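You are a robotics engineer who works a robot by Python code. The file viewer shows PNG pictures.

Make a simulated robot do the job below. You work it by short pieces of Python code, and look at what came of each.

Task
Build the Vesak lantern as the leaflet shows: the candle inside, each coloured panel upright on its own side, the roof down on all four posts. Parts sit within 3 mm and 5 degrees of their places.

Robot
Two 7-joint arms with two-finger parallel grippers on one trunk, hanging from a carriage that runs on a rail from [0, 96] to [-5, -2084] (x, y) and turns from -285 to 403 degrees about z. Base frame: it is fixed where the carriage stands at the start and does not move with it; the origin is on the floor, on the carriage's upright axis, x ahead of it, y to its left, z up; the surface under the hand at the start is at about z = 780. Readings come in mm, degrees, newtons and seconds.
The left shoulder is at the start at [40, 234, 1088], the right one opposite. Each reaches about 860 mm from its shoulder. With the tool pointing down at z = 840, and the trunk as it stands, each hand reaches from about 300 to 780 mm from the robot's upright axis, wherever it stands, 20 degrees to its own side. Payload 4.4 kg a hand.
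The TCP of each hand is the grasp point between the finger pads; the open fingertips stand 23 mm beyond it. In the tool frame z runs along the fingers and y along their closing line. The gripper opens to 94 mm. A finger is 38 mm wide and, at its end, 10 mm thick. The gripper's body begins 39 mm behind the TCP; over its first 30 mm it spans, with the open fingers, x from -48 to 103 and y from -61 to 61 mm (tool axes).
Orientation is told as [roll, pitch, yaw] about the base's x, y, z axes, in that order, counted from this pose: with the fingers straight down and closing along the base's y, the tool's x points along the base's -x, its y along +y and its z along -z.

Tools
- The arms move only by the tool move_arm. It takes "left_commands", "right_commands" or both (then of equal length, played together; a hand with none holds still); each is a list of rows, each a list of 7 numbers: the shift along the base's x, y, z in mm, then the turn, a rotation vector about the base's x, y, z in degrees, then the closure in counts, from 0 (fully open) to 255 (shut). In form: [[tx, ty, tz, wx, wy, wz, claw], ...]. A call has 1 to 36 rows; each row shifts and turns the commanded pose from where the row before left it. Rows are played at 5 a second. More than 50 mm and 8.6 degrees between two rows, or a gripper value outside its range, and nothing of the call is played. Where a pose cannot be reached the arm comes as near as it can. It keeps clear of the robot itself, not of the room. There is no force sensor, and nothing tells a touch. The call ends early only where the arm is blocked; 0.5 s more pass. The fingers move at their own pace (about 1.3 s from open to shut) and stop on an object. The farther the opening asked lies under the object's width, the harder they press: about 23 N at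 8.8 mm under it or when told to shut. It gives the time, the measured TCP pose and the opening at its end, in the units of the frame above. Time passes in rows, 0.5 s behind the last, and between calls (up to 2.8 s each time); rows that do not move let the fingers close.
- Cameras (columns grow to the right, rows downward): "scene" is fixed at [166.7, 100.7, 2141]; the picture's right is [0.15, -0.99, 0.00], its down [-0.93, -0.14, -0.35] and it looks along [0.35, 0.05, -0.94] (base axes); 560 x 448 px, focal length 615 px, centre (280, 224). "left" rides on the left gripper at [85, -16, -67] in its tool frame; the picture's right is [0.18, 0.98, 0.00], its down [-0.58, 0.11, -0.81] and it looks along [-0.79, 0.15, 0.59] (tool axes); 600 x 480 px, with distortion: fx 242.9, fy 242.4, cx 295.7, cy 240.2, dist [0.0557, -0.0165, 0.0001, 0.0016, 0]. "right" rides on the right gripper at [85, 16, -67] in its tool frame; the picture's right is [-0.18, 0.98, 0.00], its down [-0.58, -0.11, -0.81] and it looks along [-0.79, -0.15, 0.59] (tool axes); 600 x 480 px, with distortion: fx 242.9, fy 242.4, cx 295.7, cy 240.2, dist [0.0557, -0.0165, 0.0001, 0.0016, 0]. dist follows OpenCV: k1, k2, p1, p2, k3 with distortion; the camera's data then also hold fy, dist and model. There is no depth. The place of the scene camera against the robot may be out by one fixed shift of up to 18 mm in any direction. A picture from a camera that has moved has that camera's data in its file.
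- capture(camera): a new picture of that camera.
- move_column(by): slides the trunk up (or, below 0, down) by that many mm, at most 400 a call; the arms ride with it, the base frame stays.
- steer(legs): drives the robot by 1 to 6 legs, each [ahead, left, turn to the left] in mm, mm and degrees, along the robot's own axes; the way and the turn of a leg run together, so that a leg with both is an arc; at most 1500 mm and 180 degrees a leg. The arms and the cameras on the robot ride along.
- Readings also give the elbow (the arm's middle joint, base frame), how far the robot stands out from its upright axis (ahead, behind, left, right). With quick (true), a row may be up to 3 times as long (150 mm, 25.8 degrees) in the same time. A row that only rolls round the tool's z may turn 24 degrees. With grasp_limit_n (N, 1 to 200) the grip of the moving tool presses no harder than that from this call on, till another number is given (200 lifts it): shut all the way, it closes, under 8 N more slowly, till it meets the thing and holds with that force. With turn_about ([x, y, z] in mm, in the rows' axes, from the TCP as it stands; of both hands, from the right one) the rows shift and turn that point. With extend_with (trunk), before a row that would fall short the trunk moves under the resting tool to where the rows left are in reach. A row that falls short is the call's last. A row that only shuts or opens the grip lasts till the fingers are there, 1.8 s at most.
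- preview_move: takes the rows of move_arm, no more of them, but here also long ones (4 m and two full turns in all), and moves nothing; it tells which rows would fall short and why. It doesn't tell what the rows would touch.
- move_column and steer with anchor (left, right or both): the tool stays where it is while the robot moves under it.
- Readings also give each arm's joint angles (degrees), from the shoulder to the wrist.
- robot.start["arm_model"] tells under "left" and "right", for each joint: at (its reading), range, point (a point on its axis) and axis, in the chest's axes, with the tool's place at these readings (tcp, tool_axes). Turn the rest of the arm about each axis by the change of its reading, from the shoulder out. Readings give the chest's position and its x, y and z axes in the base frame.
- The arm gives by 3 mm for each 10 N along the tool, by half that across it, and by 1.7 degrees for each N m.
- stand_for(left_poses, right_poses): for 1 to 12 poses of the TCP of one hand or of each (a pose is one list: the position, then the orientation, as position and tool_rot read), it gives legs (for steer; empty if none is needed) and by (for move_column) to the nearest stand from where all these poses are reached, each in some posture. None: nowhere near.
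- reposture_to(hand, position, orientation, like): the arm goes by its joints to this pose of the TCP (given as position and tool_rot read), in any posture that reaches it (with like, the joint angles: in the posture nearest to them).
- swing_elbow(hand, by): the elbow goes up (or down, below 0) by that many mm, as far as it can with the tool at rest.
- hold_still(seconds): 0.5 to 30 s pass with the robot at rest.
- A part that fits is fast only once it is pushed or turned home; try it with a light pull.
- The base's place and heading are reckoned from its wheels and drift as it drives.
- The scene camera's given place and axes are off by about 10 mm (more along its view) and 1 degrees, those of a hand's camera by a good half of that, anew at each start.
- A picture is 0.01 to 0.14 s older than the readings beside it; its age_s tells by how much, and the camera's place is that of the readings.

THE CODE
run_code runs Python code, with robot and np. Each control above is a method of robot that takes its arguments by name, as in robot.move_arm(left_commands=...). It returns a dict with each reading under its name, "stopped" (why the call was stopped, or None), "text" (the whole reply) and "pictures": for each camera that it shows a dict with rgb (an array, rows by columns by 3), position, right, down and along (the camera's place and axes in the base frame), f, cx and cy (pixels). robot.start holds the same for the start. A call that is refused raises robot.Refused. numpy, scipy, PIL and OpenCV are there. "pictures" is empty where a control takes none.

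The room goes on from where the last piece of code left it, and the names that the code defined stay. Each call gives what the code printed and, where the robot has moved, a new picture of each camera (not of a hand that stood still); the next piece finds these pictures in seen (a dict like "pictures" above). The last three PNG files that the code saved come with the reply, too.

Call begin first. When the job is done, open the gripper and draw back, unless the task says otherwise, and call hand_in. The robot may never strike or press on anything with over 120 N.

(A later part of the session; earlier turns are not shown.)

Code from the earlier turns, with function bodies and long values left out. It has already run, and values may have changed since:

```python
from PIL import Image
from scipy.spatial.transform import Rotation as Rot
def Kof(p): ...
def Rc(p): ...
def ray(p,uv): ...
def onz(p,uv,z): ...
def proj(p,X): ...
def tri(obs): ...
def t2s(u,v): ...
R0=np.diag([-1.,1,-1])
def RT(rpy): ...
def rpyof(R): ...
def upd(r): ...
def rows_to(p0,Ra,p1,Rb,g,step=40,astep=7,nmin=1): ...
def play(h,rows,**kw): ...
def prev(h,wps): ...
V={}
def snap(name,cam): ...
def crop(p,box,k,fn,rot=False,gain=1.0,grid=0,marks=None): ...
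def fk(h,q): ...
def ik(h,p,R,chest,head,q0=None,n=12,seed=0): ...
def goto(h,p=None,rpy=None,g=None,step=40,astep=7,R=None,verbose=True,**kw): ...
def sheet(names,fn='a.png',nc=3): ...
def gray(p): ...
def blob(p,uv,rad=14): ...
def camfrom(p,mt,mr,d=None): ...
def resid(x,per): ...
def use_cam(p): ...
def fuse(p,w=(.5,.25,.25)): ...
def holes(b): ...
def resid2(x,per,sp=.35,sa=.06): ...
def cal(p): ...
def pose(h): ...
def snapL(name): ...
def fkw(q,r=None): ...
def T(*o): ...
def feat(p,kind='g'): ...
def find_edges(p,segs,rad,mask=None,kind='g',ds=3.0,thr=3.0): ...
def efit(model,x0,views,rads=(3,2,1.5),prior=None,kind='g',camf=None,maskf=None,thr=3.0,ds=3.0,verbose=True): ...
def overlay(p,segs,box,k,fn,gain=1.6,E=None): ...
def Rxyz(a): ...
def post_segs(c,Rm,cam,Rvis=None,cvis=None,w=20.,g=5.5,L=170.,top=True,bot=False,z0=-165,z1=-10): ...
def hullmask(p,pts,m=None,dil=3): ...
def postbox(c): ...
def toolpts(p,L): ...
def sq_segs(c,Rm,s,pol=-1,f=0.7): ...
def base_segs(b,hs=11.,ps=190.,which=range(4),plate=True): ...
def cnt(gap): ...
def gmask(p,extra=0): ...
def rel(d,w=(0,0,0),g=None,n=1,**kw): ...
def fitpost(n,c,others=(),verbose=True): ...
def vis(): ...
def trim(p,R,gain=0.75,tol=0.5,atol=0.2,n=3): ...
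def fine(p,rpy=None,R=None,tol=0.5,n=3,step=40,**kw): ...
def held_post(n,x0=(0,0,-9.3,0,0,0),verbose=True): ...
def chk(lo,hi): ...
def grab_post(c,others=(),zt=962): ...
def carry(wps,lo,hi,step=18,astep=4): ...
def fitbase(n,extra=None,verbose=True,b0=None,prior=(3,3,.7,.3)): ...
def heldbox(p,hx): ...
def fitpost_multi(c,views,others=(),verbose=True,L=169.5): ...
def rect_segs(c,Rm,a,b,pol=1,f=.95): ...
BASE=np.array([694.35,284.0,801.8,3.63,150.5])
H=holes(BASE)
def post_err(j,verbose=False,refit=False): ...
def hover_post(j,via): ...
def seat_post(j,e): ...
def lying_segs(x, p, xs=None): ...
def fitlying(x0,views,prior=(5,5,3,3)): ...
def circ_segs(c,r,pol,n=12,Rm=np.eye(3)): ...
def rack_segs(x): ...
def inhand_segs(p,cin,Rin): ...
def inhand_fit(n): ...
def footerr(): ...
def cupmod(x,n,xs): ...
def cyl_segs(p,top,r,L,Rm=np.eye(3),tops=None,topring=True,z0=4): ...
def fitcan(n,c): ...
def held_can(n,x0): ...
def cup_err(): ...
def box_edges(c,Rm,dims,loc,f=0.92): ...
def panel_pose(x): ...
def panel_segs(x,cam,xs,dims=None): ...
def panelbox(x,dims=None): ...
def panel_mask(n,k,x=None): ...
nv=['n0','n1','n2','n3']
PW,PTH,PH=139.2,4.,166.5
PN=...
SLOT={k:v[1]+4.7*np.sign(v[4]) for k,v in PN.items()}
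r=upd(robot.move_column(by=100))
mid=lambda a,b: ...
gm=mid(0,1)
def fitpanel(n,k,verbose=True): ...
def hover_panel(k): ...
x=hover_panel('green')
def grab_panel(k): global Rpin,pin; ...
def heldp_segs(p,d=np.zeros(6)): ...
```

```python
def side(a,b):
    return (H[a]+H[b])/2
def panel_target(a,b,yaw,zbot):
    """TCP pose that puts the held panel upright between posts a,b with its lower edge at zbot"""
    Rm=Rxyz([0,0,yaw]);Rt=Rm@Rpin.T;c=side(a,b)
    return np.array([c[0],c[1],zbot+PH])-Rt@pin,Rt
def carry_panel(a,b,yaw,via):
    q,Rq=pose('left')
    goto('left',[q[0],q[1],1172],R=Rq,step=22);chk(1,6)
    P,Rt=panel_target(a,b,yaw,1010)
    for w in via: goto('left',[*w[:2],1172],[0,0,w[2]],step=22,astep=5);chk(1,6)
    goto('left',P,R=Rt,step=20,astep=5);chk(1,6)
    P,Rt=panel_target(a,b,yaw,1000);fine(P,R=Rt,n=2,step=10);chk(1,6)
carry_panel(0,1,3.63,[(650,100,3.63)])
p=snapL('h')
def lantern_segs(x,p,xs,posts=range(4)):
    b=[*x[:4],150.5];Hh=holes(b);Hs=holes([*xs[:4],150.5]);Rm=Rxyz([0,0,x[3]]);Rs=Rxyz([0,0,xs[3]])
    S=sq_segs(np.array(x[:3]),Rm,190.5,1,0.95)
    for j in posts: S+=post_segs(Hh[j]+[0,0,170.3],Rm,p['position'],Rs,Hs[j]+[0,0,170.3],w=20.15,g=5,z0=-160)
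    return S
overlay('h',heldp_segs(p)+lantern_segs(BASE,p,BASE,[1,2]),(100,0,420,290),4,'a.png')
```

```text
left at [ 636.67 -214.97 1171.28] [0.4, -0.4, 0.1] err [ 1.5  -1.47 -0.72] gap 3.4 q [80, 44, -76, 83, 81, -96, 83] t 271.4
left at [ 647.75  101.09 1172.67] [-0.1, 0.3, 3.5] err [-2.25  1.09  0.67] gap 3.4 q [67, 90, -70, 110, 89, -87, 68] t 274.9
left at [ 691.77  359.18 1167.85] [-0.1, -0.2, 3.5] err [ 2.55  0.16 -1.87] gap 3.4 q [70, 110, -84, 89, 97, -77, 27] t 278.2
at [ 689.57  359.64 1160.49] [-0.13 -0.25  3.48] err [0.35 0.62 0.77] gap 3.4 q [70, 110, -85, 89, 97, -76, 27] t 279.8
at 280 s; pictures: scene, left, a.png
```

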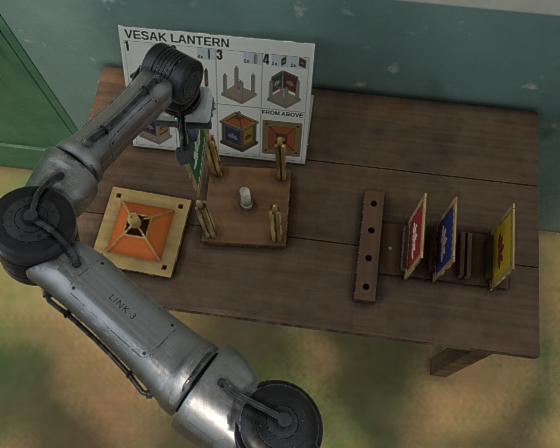

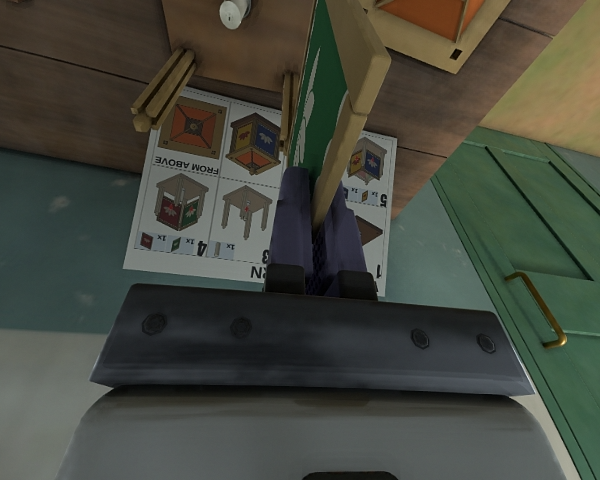

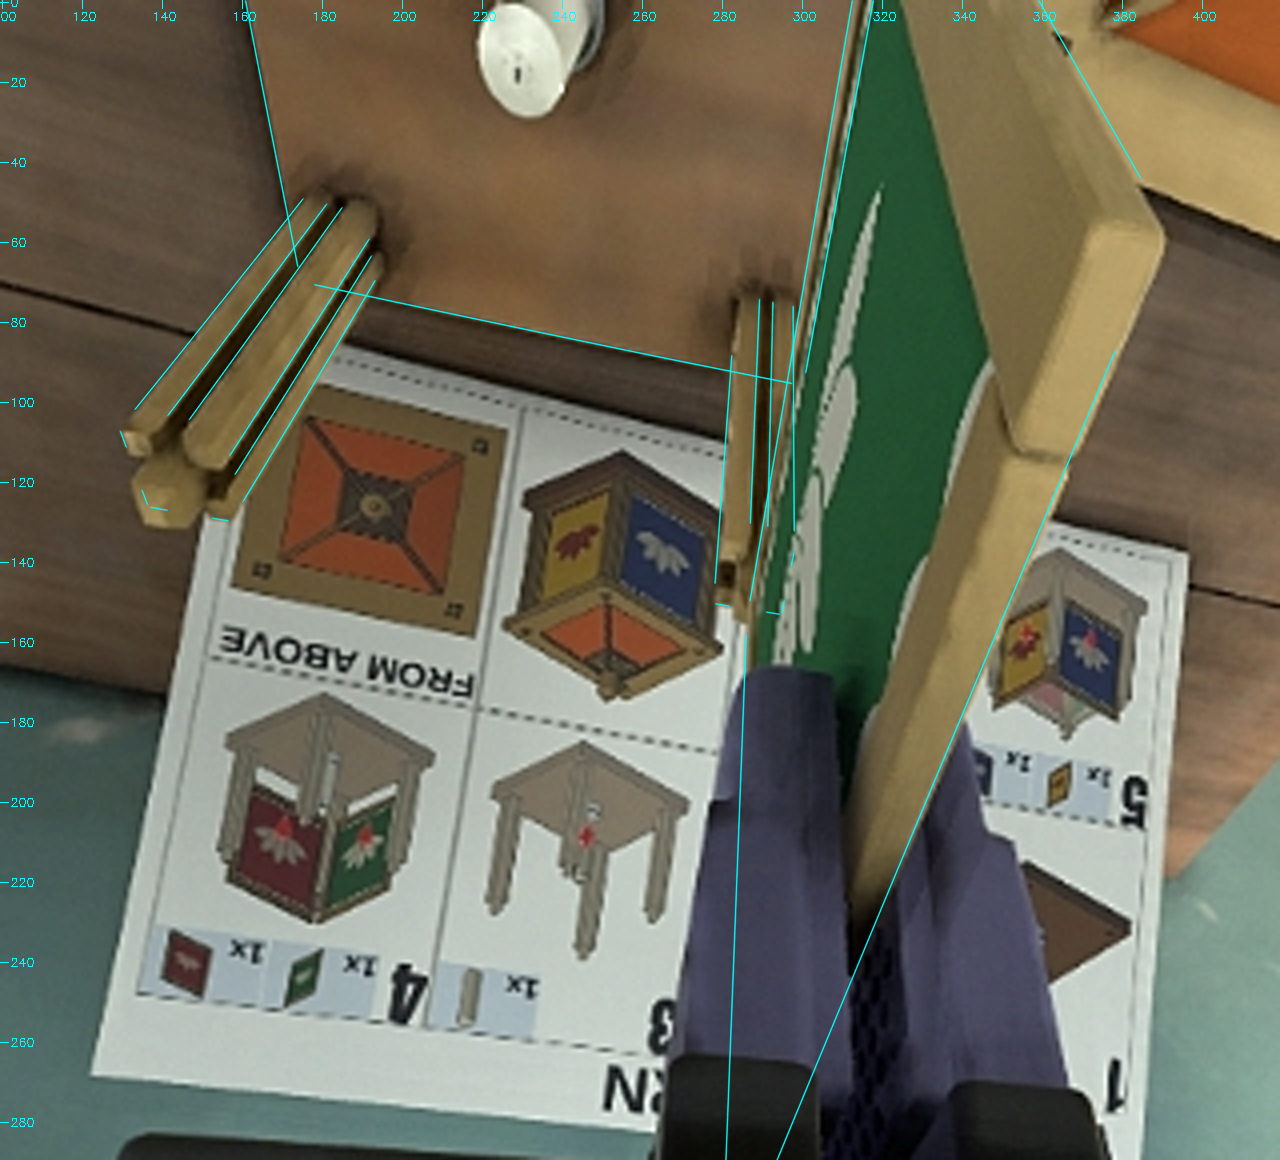

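```python
INP={}
def heldp_box(p):
    Rm=p['tR']@Rpin;t=p['tp']+p['tR']@pin
    return np.array([t+Rm@np.array([a*PW/2,b*PTH/2,-c*PH]) for a in(-1,-.5,0,.4) for b in(-1,1) for c in(0,.3,.6,1)])
def heldp_mask(p):
    m=gmask(p);Rm=p['tR']@Rpin;t=p['tp']+p['tR']@pin
    X=np.array([t+Rm@np.array([a*PW/2,b*PTH/2,-c*PH]) for a in np.linspace(-1,1,15) for b in(-1,1) for c in np.linspace(0,1,12)])
    d=X-p['position'];ok=(d@np.array(p['along']))>0.58*np.linalg.norm(d,axis=1)
    return hullmask(p,X[ok],m,2)
def fit_heldp(n):
    p=V[n];m=gmask(p,-1)
    d=efit(lambda x,n,xs:heldp_segs(p,x),np.zeros(6),[n],rads=(2.5,2,1.5),prior=[.7,.5,.7,.5,.2,.5],maskf=lambda n,x:m,kind='y',ds=2,verbose=False)
    R2=Rxyz(d[3:6]);c=[d[:3]+R2@np.array([s*PW/2,0,-PH])-[s*PW/2,0,-PH] for s in(-1,1)]
    print('held panel',d,'corner shifts',c[0],c[1]);return d
def fit_lantern(n,extra=(),verbose=True):
    p=V[n];m=heldp_mask(p)
    for e in list(extra)+[panelbox(v) for v in INP.values()]:
        d=e-p['position'];ok=(d@np.array(p['along']))>0.58*np.linalg.norm(d,axis=1)
        if ok.sum()>2: m=hullmask(p,e[ok],m,1)
    x=efit(lambda x,n,xs:lantern_segs(x,p,xs),BASE[:4],[n],rads=(3,2,1.5),prior=[2,2,.7,.15],maskf=lambda n,x:m,ds=2,verbose=False)
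    if verbose: print('lantern',x,efit.sd,sum(len(e[0]) for e in efit.E.values()))
    return x
def panel_err(a,b,d=np.zeros(6),vis=True):
    p=snapL('h');x=fit_lantern('h') if vis else BASE[:4]
    Hh=holes([*x,150.5]);c=(Hh[a]+Hh[b])/2
    Rm=p['tR']@Rpin@Rxyz(d[3:6]);t=p['tp']+p['tR']@(pin+Rpin@d[:3]);bt=t-Rm[:,2]*PH
    e=c-bt;eu=Rot.from_matrix(Rm).as_euler('xyz',degrees=True)
    dy=(x[3]-eu[2]+45)%90-45
    w=Rot.from_matrix(Rxyz([0,0,eu[2]+dy])@Rm.T).as_rotvec(degrees=True)
    print('side - lower edge',e,'turn needed',w,'lower edge z',round(bt[2],1),'top off',(c-t)[:2]);panel_err.x=x
    return e,w
for n in('green3','h'): d=fit_heldp(n)
e,w=panel_err(0,1)
overlay('h',heldp_segs(V['h'],d)+lantern_segs(panel_err.x,V['h'],BASE,[1]),(265,60,325,175),10,'a.png')
```

```text
held panel [ 0.37  0.22  0.33 -0.18  0.04  0.02] corner shifts [ 0.26 -0.32  0.38] [ 0.26 -0.27  0.29]
held panel [ 0.45  0.17  0.28 -0.17 -0.04 -0.11] corner shifts [ 0.58 -0.2   0.23] [ 0.58 -0.47  0.34]
lantern [694.39 284.46 801.82   3.7 ] [0.1  0.12 0.24 0.06] 329
side - lower edge [  -0.08    0.19 -198.67] turn needed [ 0.13 -0.17  0.19] lower edge z 1000.5 top off [-0.57 -0.18]
at 280 s; pictures: a.png
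```

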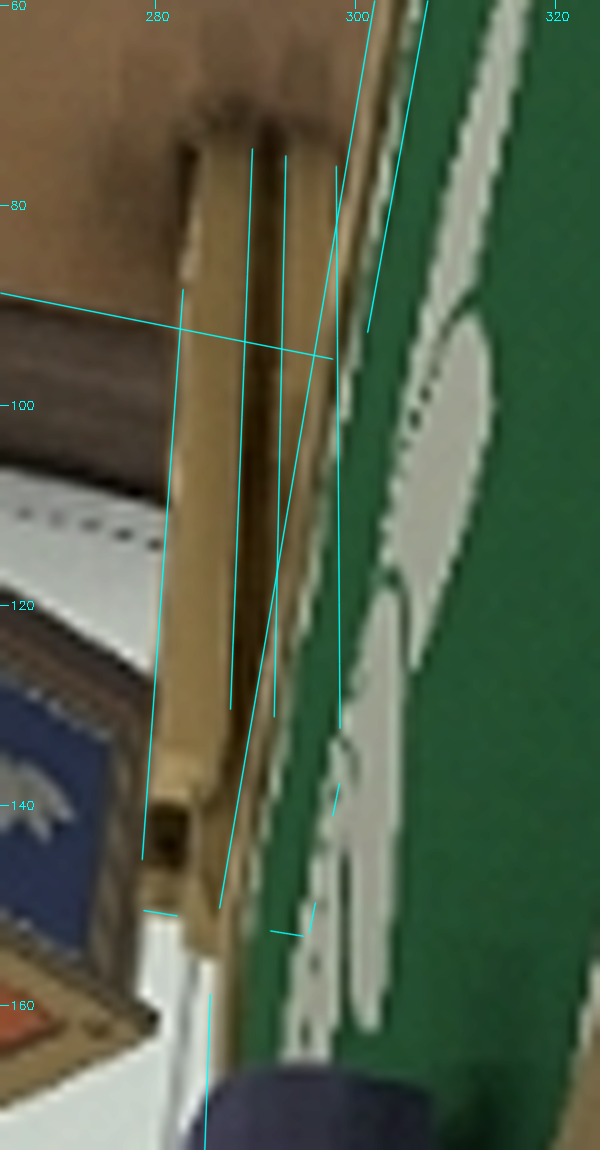

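```python
def lower_to(a,b,zs,d,gain=0.6,tol=0.5):
    global e,w
    for z in zs:
        z0=pose('left')[0][2];zb=BASE[2]-e[2]
        dz=z-zb
        cxy=np.where(np.abs(e[:2])>tol*.6,e[:2]*gain,0);cw=np.where(np.abs(w)>0.15,w*0.4,0)
        lev=np.cross(np.radians(cw),[0,0,-160])[:2]
        cxy=cxy-lev
        rel((cxy[0],cxy[1],dz),cw,n=max(2,int(abs(dz)/5)));chk(1,6)
        lag=pose('left')[0][2]-z0-dz
        e,w=panel_err(a,b,d);print('   lag',round(lag,1))
        if lag>2.2 or np.abs(e[:2]).max()>2.2: raise RuntimeError('check')
d=d*0.6
lower_to(0,1,[993,982,974,964,950],d)
fit_heldp('h')
overlay('h',heldp_segs(V['h'],d)+lantern_segs(panel_err.x,V['h'],BASE,[1,2]),(100,0,420,290),4,'a.png')
```

```text
rel -> [ 689.35  360.05 1152.34] [ 0.18 -0.19  3.85] gap 3.4
lantern [694.05 284.81 800.98   3.7 ] [0.1  0.11 0.23 0.06] 345
side - lower edge [  -0.15   -0.57 -191.69] turn needed [-0.08 -0.2  -0.1 ] lower edge z 992.7 top off [-0.74 -0.35]
   lag -0.7
rel -> [ 689.45  359.65 1141.27] [ 0.23 -0.16  3.86] gap 3.4
lantern [694.31 284.29 800.65   3.66] [0.1  0.11 0.22 0.06] 356
side - lower edge [  -0.06   -0.42 -180.86] turn needed [-0.1  -0.24 -0.13] lower edge z 981.5 top off [-0.76 -0.14]
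   lag 0.4
rel -> [ 688.48  359.43 1132.98] [ 0.2  -0.22  3.9 ] gap 3.4
lantern [694.3  284.56 800.8    3.71] [0.1  0.11 0.22 0.06] 363
side - lower edge [   0.73   -0.19 -172.31] turn needed [-0.11 -0.21 -0.13] lower edge z 973.1 top off [0.12 0.13]
   lag 0.4
rel -> [ 688.31  360.38 1122.39] [ 0.2  -0.72  3.87] gap 3.4
lantern [694.04 284.48 801.97   3.68] [0.1  0.11 0.21 0.06] 381
side - lower edge [  -0.8    -1.05 -160.84] turn needed [-0.12  0.34 -0.11] lower edge z 962.8 top off [ 0.18 -0.7 ]
   lag -0.5
rel -> [ 687.72  359.04 1109.57] [ 0.23 -0.74  3.83] gap 3.4
lantern [694.24 284.28 801.36   3.63] [0.1  0.1  0.2  0.05] 388
side - lower edge [  -0.01   -0.38 -148.26] turn needed [-0.16  0.31 -0.15] lower edge z 949.6 top off [0.88 0.08]
   lag -0.2
held panel [ 0.43  0.18  0.23 -0.19 -0.   -0.09] corner shifts [ 0.43 -0.25  0.23] [ 0.43 -0.48  0.23]
at 284 s; pictures: scene, left, a.png
```

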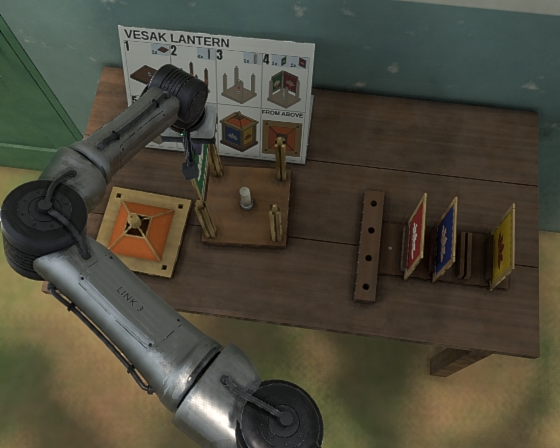

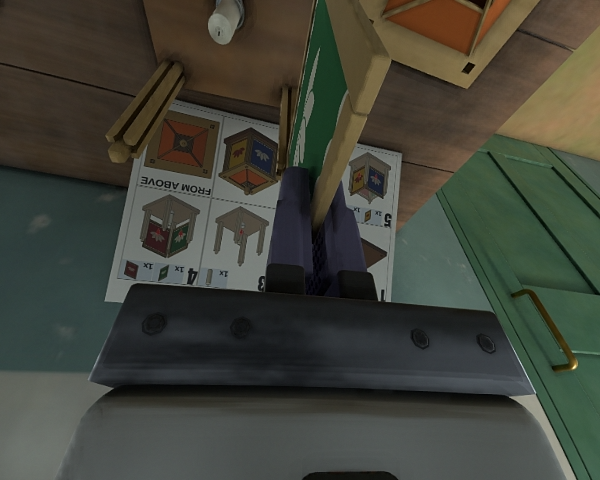

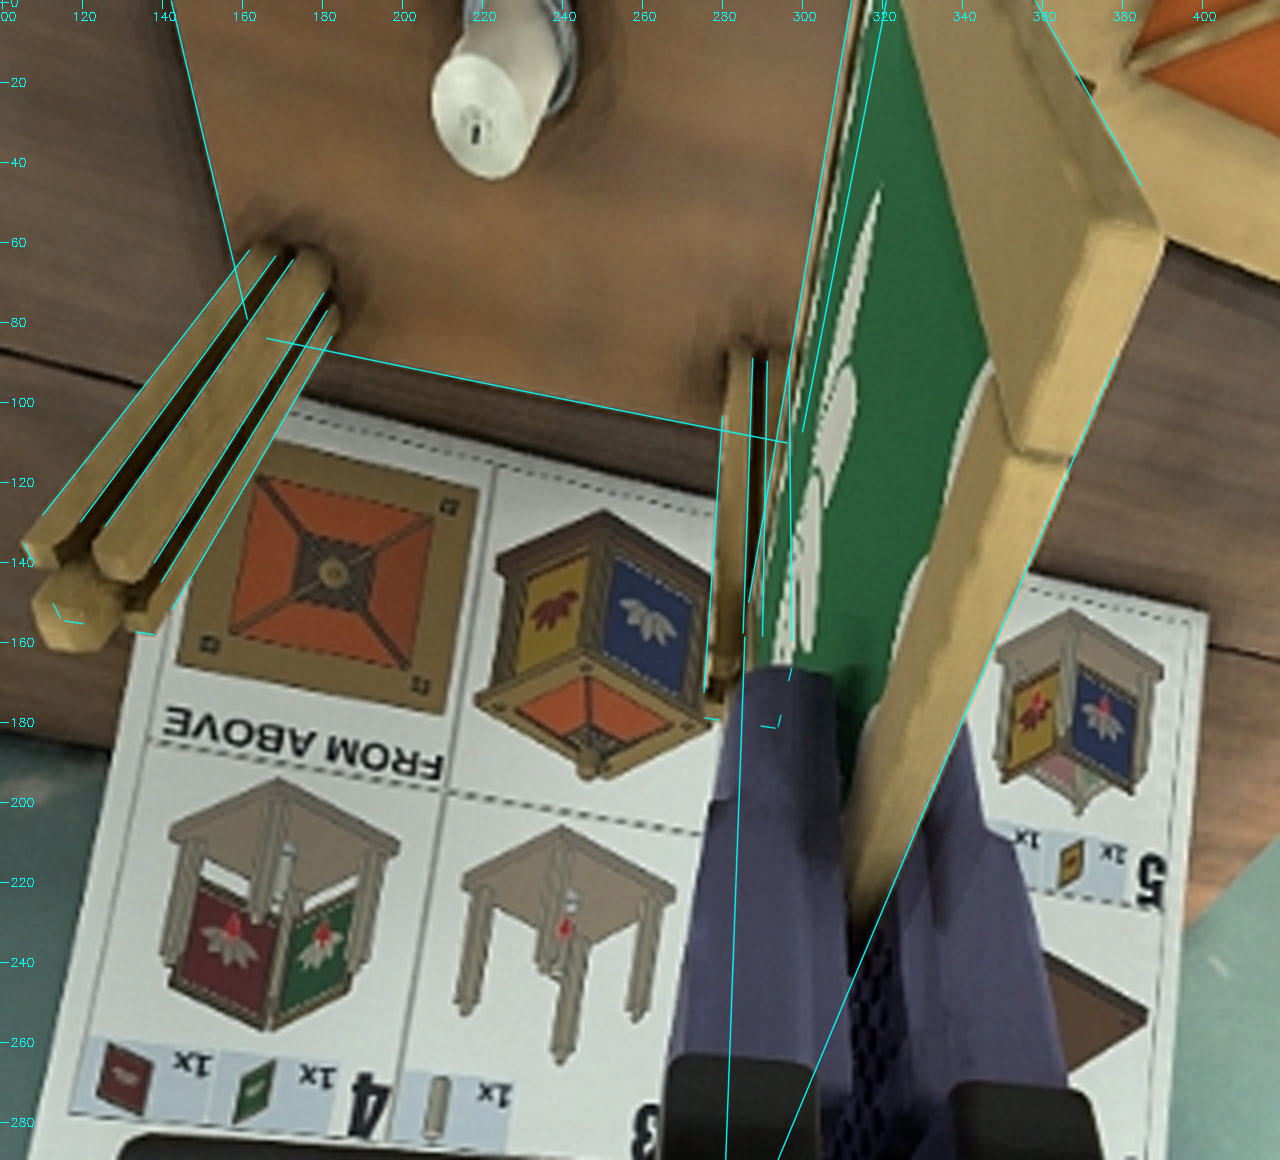

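```python
def lower_to(a,b,zs,d,gain=0.6,tol=0.6,wt=0.33):
    global e,w
    for z in zs:
        z0=pose('left')[0][2];zb=panel_err.x[2]-e[2]
        dz=z-zb
        cw=np.where(np.abs(w)>wt,w*0.35,0)
        cxy=np.where(np.abs(e[:2])>tol*.6,e[:2]*gain,0)-np.cross(np.radians(cw),[0,0,-160])[:2]
        rel((cxy[0],cxy[1],dz),cw,n=max(2,int(abs(dz)/6)));chk(1,6)
        lag=pose('left')[0][2]-z0-dz
        e,w=panel_err(a,b,d);print('   lag',round(lag,1))
        if lag>2.5 or np.abs(e[:2]).max()>2.4: raise RuntimeError('check')
lower_to(0,1,[925,895,865,835,808],d)
fit_heldp('h')
sc=snap('sc','scene');crop(sc,(170,120,310,260),6,'a.png',gain=1.4)
```

```text
rel -> [ 688.96  357.94 1084.75] [ 0.23 -0.66  3.82] gap 3.4
lantern [694.82 283.99 801.85   3.67] [0.1  0.1  0.19 0.05] 406
side - lower edge [  -0.4     0.38 -122.87] turn needed [-0.13  0.29 -0.11] lower edge z 924.7 top off [0.43 0.77]
   lag -0.2
rel -> [ 688.59  358.36 1055.39] [ 0.24 -0.72  3.9 ] gap 3.4
lantern [694.25 284.67 801.71   3.66] [0.11 0.1  0.18 0.05] 439
side - lower edge [ -0.67   0.53 -93.97] turn needed [-0.18  0.31 -0.16] lower edge z 895.7 top off [0.25 1.06]
   lag 0.4
rel -> [ 687.38  358.79 1025.34] [ 0.24 -0.68  3.82] gap 3.4
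lantern [694.19 284.15 801.81   3.65] [0.1  0.04 0.12 0.03] 492
side - lower edge [  0.86  -0.33 -63.66] turn needed [-0.15  0.28 -0.11] lower edge z 865.5 top off [1.68 0.09]
   lag 0.6
rel -> [688.91 358.83 994.15] [ 0.2  -0.66  3.82] gap 3.4
lantern [694.48 283.33 801.8    3.71] [0.1  0.03 0.11 0.03] 555
side - lower edge [ -0.51  -1.   -32.77] turn needed [-0.12  0.25 -0.05] lower edge z 834.6 top off [ 0.21 -0.66]
   lag -0.7
rel -> [688.37 357.82 968.5 ] [ 0.19 -0.74  3.89] gap 3.4
lantern [694.01 284.07 802.14   3.71] [0.11 0.05 0.09 0.03] 628
side - lower edge [-0.58  0.58 -6.49] turn needed [-0.12  0.29 -0.12] lower edge z 808.6 top off [0.27 0.94]
   lag 0.9
held panel [ 0.05  0.19  0.15 -0.16  0.01 -0.13] corner shifts [ 0.02 -0.1   0.16] [ 0.02 -0.42  0.14]
at 290 s; pictures: scene, left, a.png
```

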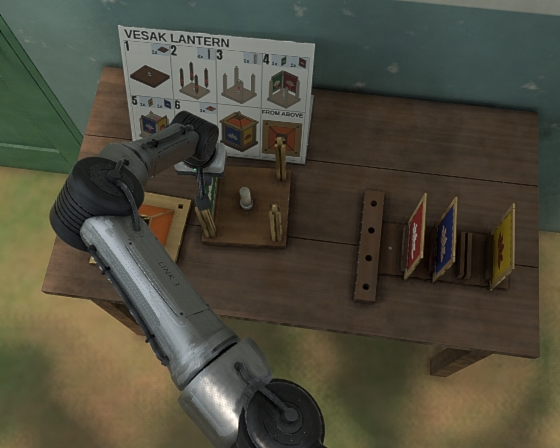

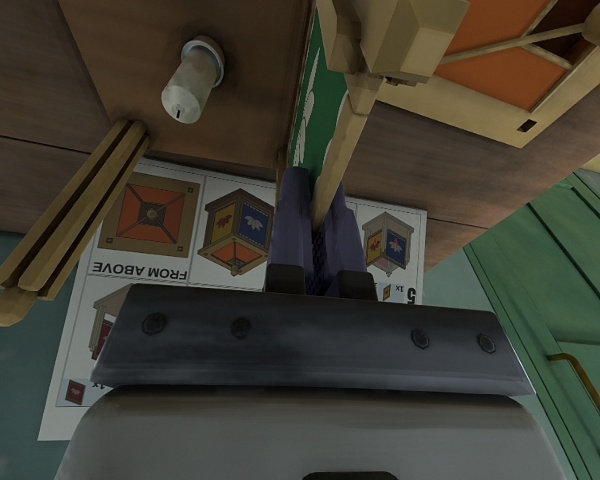

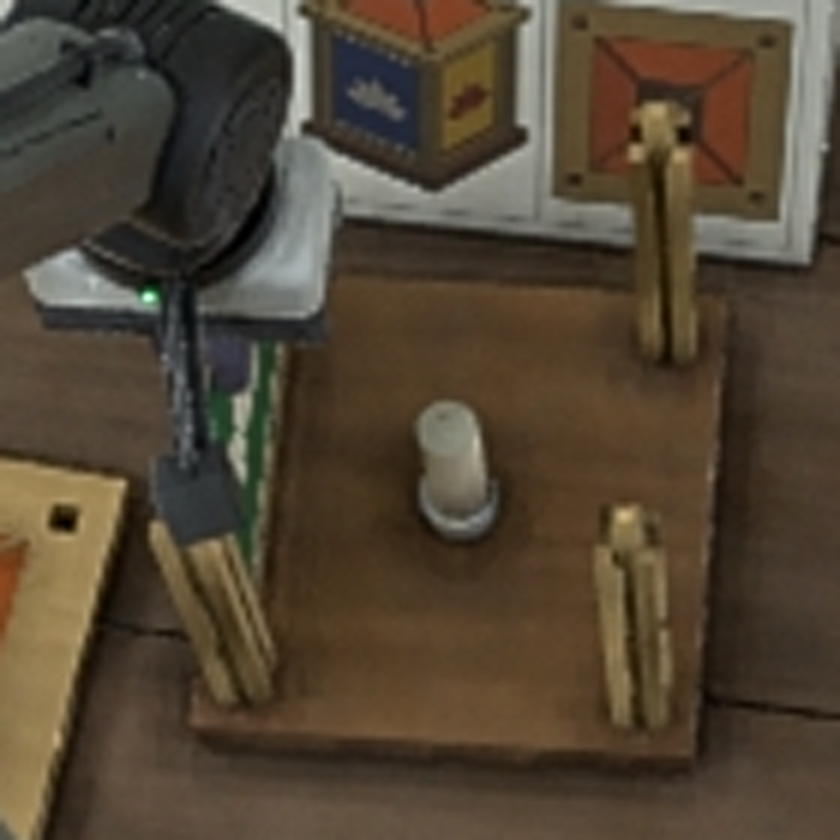

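```python
def finish_panel(k,a,b,yaw):
    global e,w
    rel((0,0,e[2]-2),n=3);e,w=panel_err(a,b,d)
    rel((0,0,1.0));rel((0,0,0),g=cnt(24));rel((0,0,75),n=4)
    c=side(a,b);INP[k]=np.array([c[0],c[1],801.8+PH,yaw,0,0]);PN.pop(k,None)
finish_panel('green',0,1,3.63)
goto('left',[660,250,1090],[0,15,50],g=cnt(60));snapL('h')
overlay('h',panel_segs(INP['green'],V['h']['position'],INP['green'])+lantern_segs(BASE,V['h'],BASE,[]),(180,60,460,290),5,'a.png')
x=efit(lambda x,n,xs:panel_segs(x,V[n]['position'],xs),INP['green'],['h'],prior=[1,1,3,1,1,1],maskf=lambda n,x:gmask(V[n]),kind='y');print(x)
```

```text
rel -> [688.87 357.98 962.6 ] [ 0.16 -0.43  3.84] gap 3.4
lantern [693.73 283.98 802.69   3.62] [0.1  0.05 0.08 0.03] 644
side - lower edge [-0.44  0.94 -0.31] turn needed [-0.04  0.   -0.15] lower edge z 803.0 top off [-0.44  1.07]
rel -> [688.7  358.07 962.58] [ 0.19 -0.37  3.84] gap 3.4
rel -> [688.73 357.7  960.43] [ 0.13 -0.38  3.8 ] gap 24.2
rel -> [ 687.69  357.21 1035.26] [ 0.16 -0.44  3.82] gap 24.2
left at [ 660.07  250.86 1090.87] [0.0, 14.9, 50.1] err [0.07 0.86 0.87] gap 59.4 q [65, 103, -88, 94, 110, -68, 80] t 296.0
N 85 median px 0.13
[687.16 363.12 965.15   4.48  -0.66   0.73]
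at 296 s; pictures: scene, left, a.png
```

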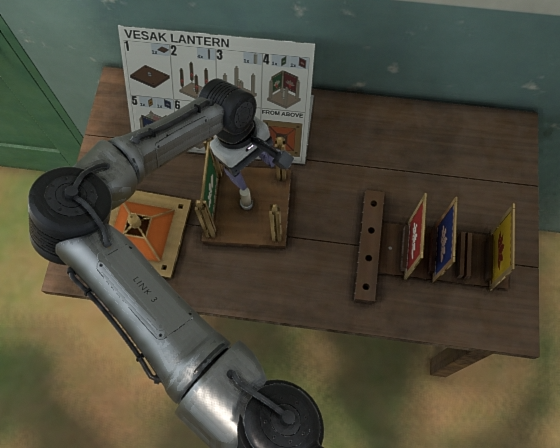

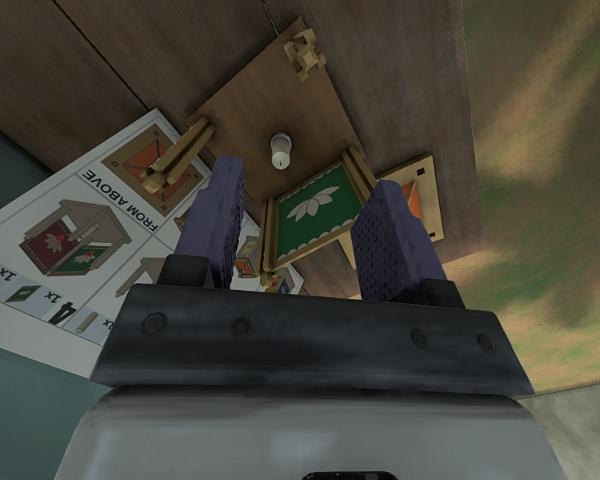

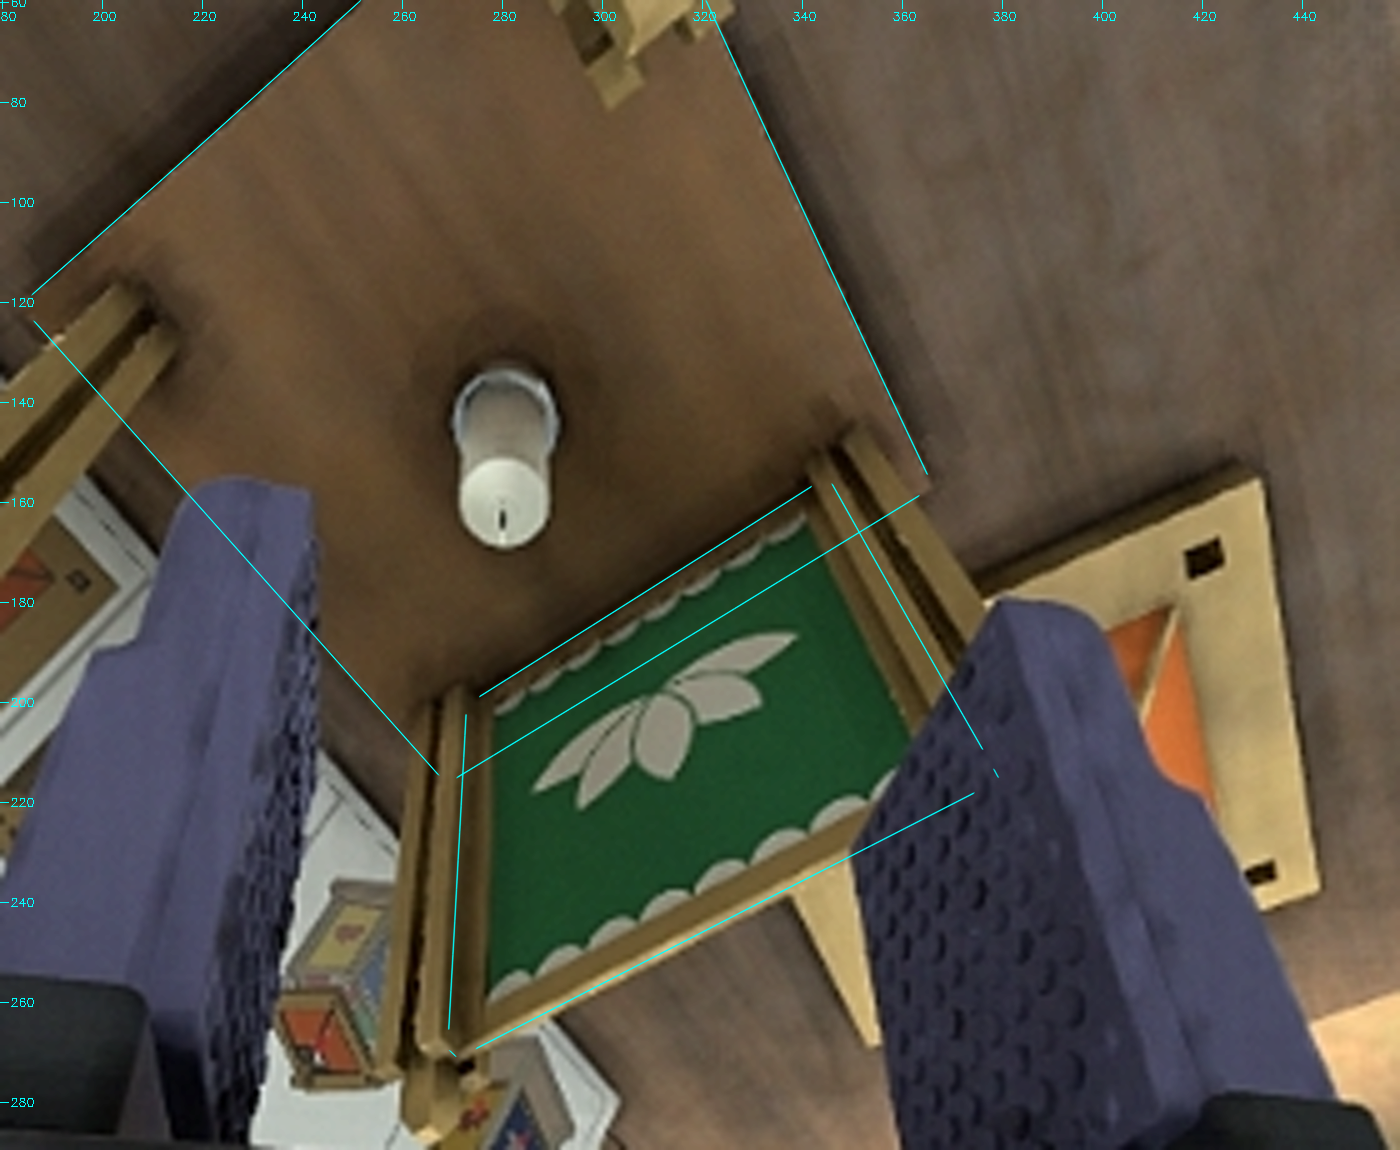

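```python
k='red';c=side(1,2)
goto('left',[636,60,1090],[0,0,0],g=cnt(30))
print(prev('left',[([635.8,SLOT[k],1000],[0,0,0]),([635.8,SLOT[k],950],[0,0,0]),([635.8,SLOT[k],1172],[0,0,0]),([690,120,1172],[0,0,-45]),([c[0],c[1],1172],[0,0,-86.37]),([c[0],c[1],962],[0,0,-86.37])]))
goto('left',[635.8,SLOT[k],1050],[0,0,0])
x=hover_panel(k);assert abs(x[1]-PN[k][1])<2
grab_panel(k)
carry_panel(1,2,-86.37,[(690,120,-45)])
snapL('h');d=fit_heldp(k+'3');d=fit_heldp('h')*.6
e,w=panel_err(1,2,d)
overlay('h',heldp_segs(V['h'],d)+lantern_segs(panel_err.x,V['h'],BASE,[2,3]),(100,0,420,290),4,'a.png')
```

```text
left at [ 636.2    60.18 1087.68] [0.0, 0.0, 0.0] err [ 0.2   0.18 -2.32] gap 30.3 q [65, 84, -79, 109, 83, -78, 71] t 298.1
every row is in reach
left at [ 637.66  -88.14 1047.48] [0.1, 0.1, 0.1] err [ 1.86  1.06 -2.52] gap 30.3 q [69, 61, -83, 96, 79, -80, 80] t 299.4
at [ 635.22  -89.24 1002.33] [-0.33 -0.07  0.04] err [-0.58 -0.04  2.33] gap 30.3 q [64, 59, -84, 93, 76, -74, 80] t 300.8
red [636.35 -94.6  955.45  -0.15   2.37  -0.  ] [0.81 0.07 0.47 0.03 0.05 0.1 ] tcp [ 635.31  -89.12 1001.97] [-0.35 -0.05  0.06]
at [635.15 -89.7  948.23] [0.08 0.13 0.05] err [-0.65 -0.5  -0.77] gap 30.3 q [59, 56, -85, 87, 74, -69, 78] t 302.8
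[634.94 -89.39 948.23] [0.11 0.11 0.04]
rel -> [635.11 -89.74 948.19] [0.08 0.13 0.05] gap 3.3
in hand [-0.89  0.01 -7.22] pitch 0.1144527633511016
rel -> [635.27 -89.3  960.61] [0.13 0.1  0.03] gap 3.0
rel -> [635.61 -89.59 985.4 ] [0.12 0.13 0.12] gap 3.0
left at [ 635.79  -89.93 1172.57] [0.1, 0.2, 0.0] err [ 0.18 -0.34  0.57] gap 3.0 q [79, 64, -78, 100, 86, -93, 82] t 308.1
left at [ 688.7   121.98 1170.38] [-0.1, -0.4, -45.1] err [-1.3   1.98 -1.62] gap 3.0 q [73, 90, -76, 101, 89, -87, 12] t 310.5
left at [ 770.02  287.5  1169.97] [-0.2, 0.3, -86.7] err [ 0.64 -2.17  0.69] gap 3.0 q [70, 94, -75, 74, 93, -86, -61] t 312.9
at [ 768.94  288.29 1158.76] [ -0.25   0.25 -86.15] err [-0.44 -1.38 -0.52] gap 3.0 q [68, 94, -76, 74, 93, -84, -61] t 314.7
held panel [-0.41  0.01 -0.04 -0.05  0.04 -0.05] corner shifts [-0.54 -0.06  0.01] [-0.54 -0.19 -0.1 ]
held panel [-0.28 -0.01 -0.01 -0.08  0.11 -0.19] corner shifts [-0.6  -0.03  0.13] [-0.61 -0.48 -0.15]
lantern [694.81 283.72 800.62   3.5 ] [0.11 0.1  0.23 0.06] 315
side - lower edge [   1.46    0.03 -198.79] turn needed [-0.21 -0.28 -0.25] lower edge z 999.4 top off [0.63 0.63]
at 315 s; pictures: scene, left, a.png
```

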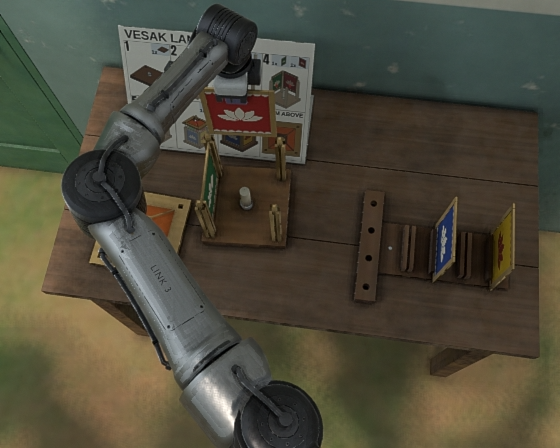

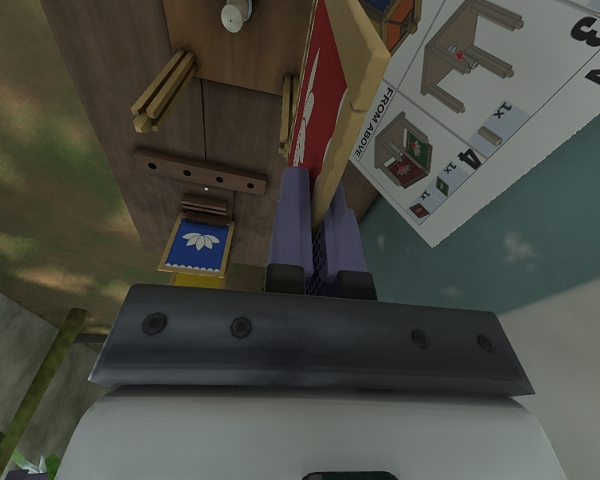

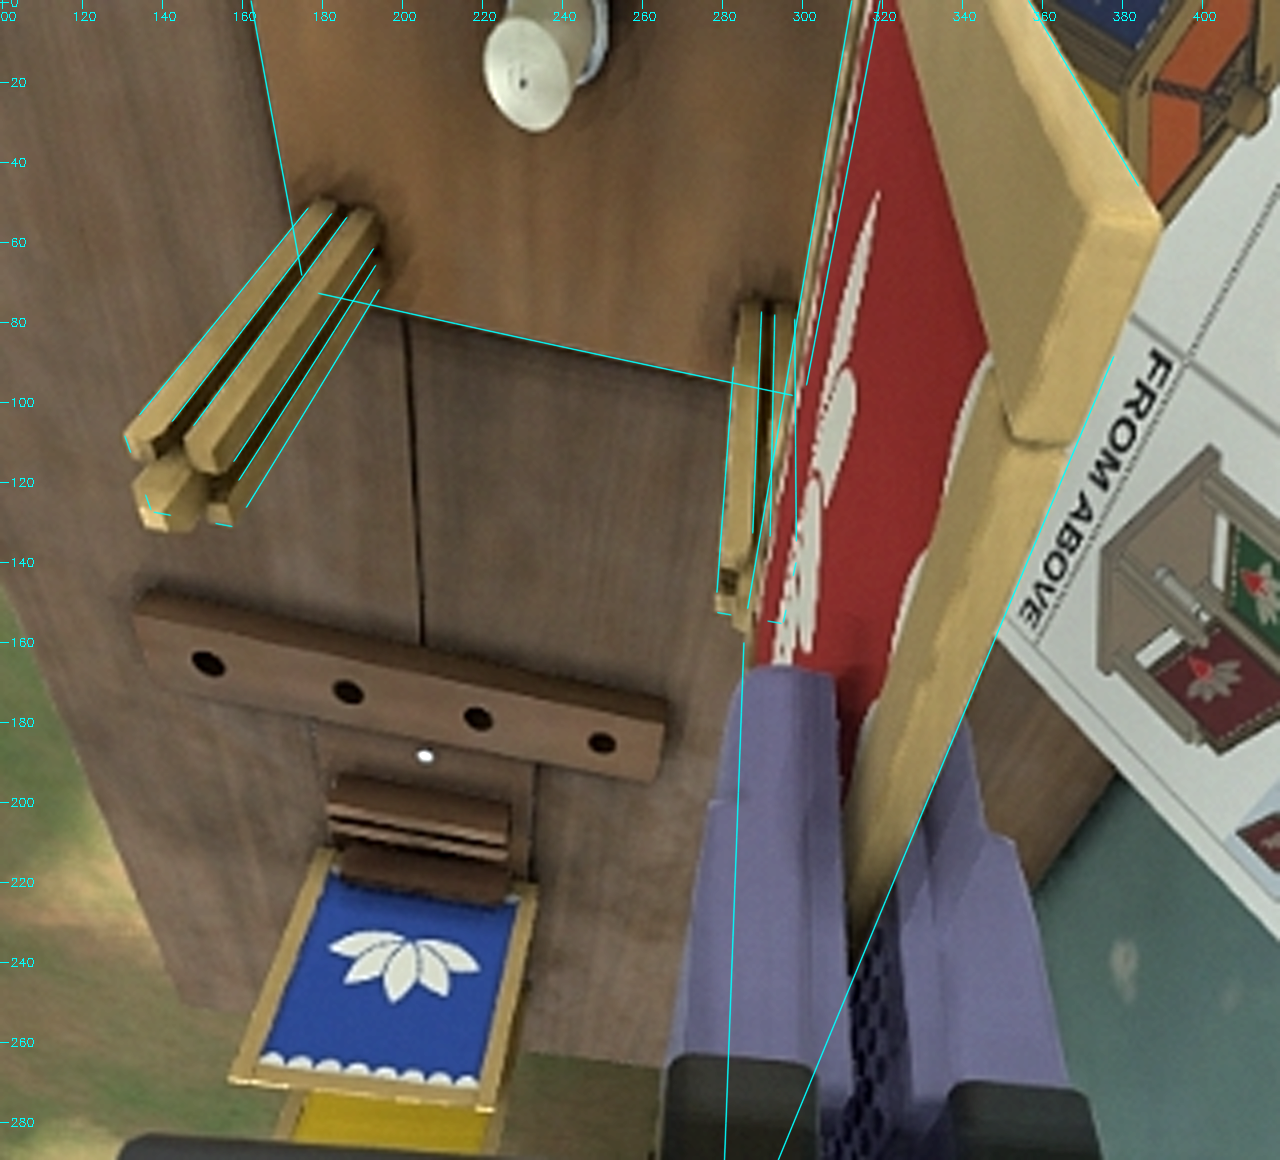

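```python
lower_to(1,2,[994,984,975,964,950],d,gain=.7)
fit_heldp('h')
sc=snap('sc','scene');crop(sc,(170,90,310,260),6,'a.png',gain=1.4)
```

```text
rel -> [ 770.18  289.24 1153.4 ] [ -0.26   0.26 -86.12] gap 3.0
lantern [694.85 284.12 800.87   3.55] [0.11 0.1  0.23 0.06] 324
side - lower edge [   0.67   -0.53 -193.32] turn needed [-0.2  -0.31 -0.21] lower edge z 994.2 top off [-0.25  0.05]
   lag 0.1
rel -> [ 770.03  288.25 1143.85] [ -0.29   0.25 -86.12] gap 3.0
lantern [694.43 283.98 801.14   3.57] [0.11 0.1  0.22 0.06] 332
side - lower edge [   0.35    0.6  -183.08] turn needed [-0.18 -0.34 -0.2 ] lower edge z 984.2 top off [-0.65  1.12]
   lag 0.6
rel -> [ 770.06  290.01 1134.92] [  0.23   0.37 -86.09] gap 3.0
lantern [694.45 284.69 800.42   3.62] [0.1  0.09 0.2  0.06] 356
side - lower edge [  -0.89   -0.42 -174.87] turn needed [-0.33  0.15 -0.17] lower edge z 975.3 top off [-0.45  0.53]
   lag 0.3
rel -> [ 769.92  289.5  1123.65] [  0.28   0.27 -86.15] gap 3.0
lantern [694.92 284.54 801.38   3.52] [0.1  0.09 0.19 0.06] 362
side - lower edge [  -0.4    -0.16 -162.79] turn needed [-0.24  0.21 -0.21] lower edge z 964.2 top off [0.22 0.53]
   lag 0.0
rel -> [ 768.63  289.97 1108.83] [  0.32   0.33 -86.17] gap 3.0
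lantern [694.45 284.34 800.43   3.56] [0.1  0.1  0.2  0.05] 365
side - lower edge [   0.29   -0.87 -149.34] turn needed [-0.3   0.24 -0.18] lower edge z 949.8 top off [ 0.98 -0.  ]
   lag -0.7
held panel [-0.36 -0.08 -0.08 -0.07  0.04 -0.16] corner shifts [-0.47 -0.07 -0.03] [-0.47 -0.47 -0.12]
at 319 s; pictures: scene, left, a.png
```

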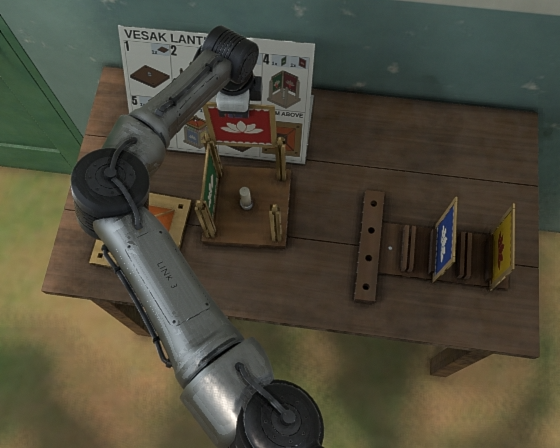

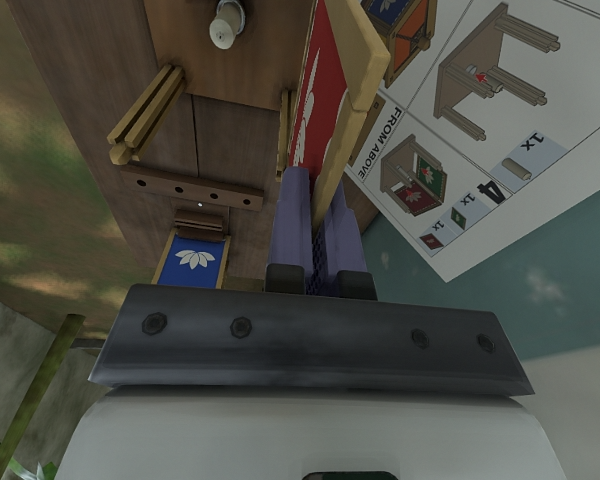

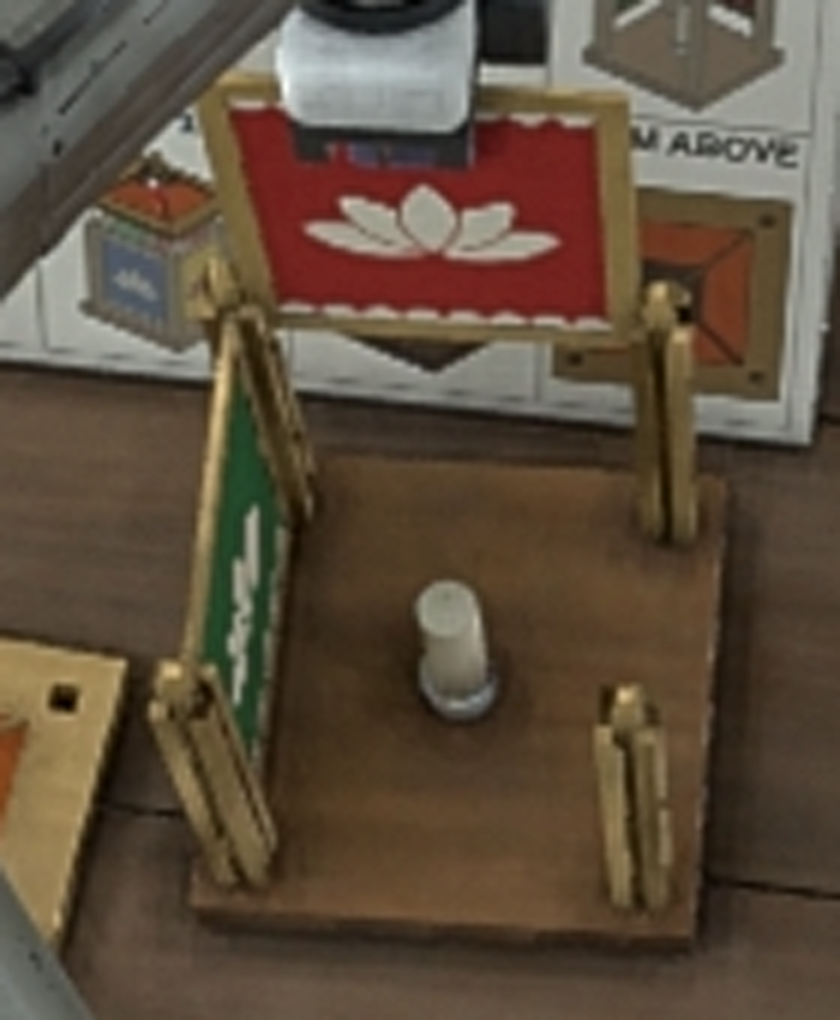

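```python
lower_to(1,2,[925,895,865,835,808],d)
finish_panel('red',1,2,-86.37)
k='yellow';c=side(2,3)
goto('left',[690,120,1090],[0,0,-40],g=cnt(30))
print(prev('left',[([635.8,SLOT[k],1060],[0,0,0]),([635.8,SLOT[k],949],[0,0,0]),([635.8,SLOT[k],1172],[0,0,0]),([c[0],c[1],1172],[0,0,3.63]),([c[0],c[1],962],[0,0,3.63])]))
goto('left',[635.8,SLOT[k],1050],[0,0,0])
x=hover_panel(k);assert abs(x[1]-PN[k][1])<2
overlay('h',panel_segs(x,V['h']['position'],x),(200,0,420,290),4,'a.png')
```

```text
rel -> [ 768.91  288.95 1083.89] [  0.3    0.34 -86.15] gap 3.0
lantern [694.72 284.08 800.37   3.52] [0.1  0.1  0.19 0.05] 392
side - lower edge [   0.38   -0.3  -124.06] turn needed [-0.3   0.23 -0.24] lower edge z 924.4 top off [1.04 0.59]
   lag -0.2
rel -> [ 768.16  289.42 1054.27] [  0.2    0.32 -86.12] gap 3.0
lantern [694.49 284.37 801.2    3.51] [0.1  0.1  0.18 0.05] 427
side - lower edge [  0.71  -0.35 -93.63] turn needed [-0.28  0.16 -0.26] lower edge z 894.8 top off [1.17 0.47]
   lag -0.2
rel -> [ 769.79  288.37 1024.88] [  0.26   0.32 -86.14] gap 3.0
lantern [694.93 284.73 801.97   3.48] [0.1  0.11 0.17 0.04] 475
side - lower edge [ -0.16   0.83 -63.63] turn needed [-0.27  0.2  -0.24] lower edge z 865.6 top off [0.41 1.61]
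   lag 0.4
rel -> [768.81 289.82 993.23] [  0.22   0.27 -86.15] gap 3.0
lantern [694.17 284.44 801.58   3.58] [0.06 0.11 0.12 0.03] 532
side - lower edge [ -0.12  -0.95 -32.36] turn needed [-0.23  0.16 -0.15] lower edge z 833.9 top off [ 0.33 -0.28]
   lag -1.0
rel -> [769.85 288.25 967.79] [  0.25   0.29 -86.13] gap 3.0
lantern [694.71 284.17 801.6    3.51] [0.03 0.1  0.08 0.03] 590
side - lower edge [-0.7   0.16 -6.89] turn needed [-0.26  0.17 -0.23] lower edge z 808.5 top off [-0.19  0.91]
   lag 0.5
rel -> [770.87 289.54 962.26] [  0.02   0.12 -86.17] gap 3.0
lantern [694.61 284.44 801.81   3.5 ] [0.05 0.11 0.09 0.03] 599
side - lower edge [-1.31  0.1  -1.15] turn needed [-0.07 -0.01 -0.23] lower edge z 803.0 top off [-1.33  0.31]
rel -> [770.63 289.11 962.08] [  0.03   0.09 -86.16] gap 3.0
rel -> [769.53 288.9  959.06] [  0.09   0.1  -86.24] gap 24.3
rel -> [ 769.7   288.63 1037.56] [  0.14   0.13 -86.16] gap 24.3
left at [ 690.32  120.45 1087.44] [0.2, 0.1, -40.2] err [ 0.32  0.45 -2.56] gap 29.9 q [59, 87, -74, 98, 86, -76, 17] t 329.9
every row is in reach
left at [ 634.29 -276.3  1048.9 ] [-0.2, 0.0, 0.0] err [-1.51 -0.2  -1.1 ] gap 29.9 q [71, 32, -79, 67, 75, -84, 79] t 332.6
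at [ 637.02 -276.31 1001.09] [ 0.05 -0.03 -0.24] err [ 1.32 -0.21  1.09] gap 29.9 q [68, 30, -79, 61, 73, -80, 76] t 334.1
yellow [ 636.37 -270.77  955.24   -0.09   -1.64   -0.01] [0.8  0.11 0.47 0.04 0.06 0.1 ] tcp [ 637.02 -276.39 1000.61] [ 0.05 -0.03 -0.26]
at 334 s; pictures: scene, left, a.png
```

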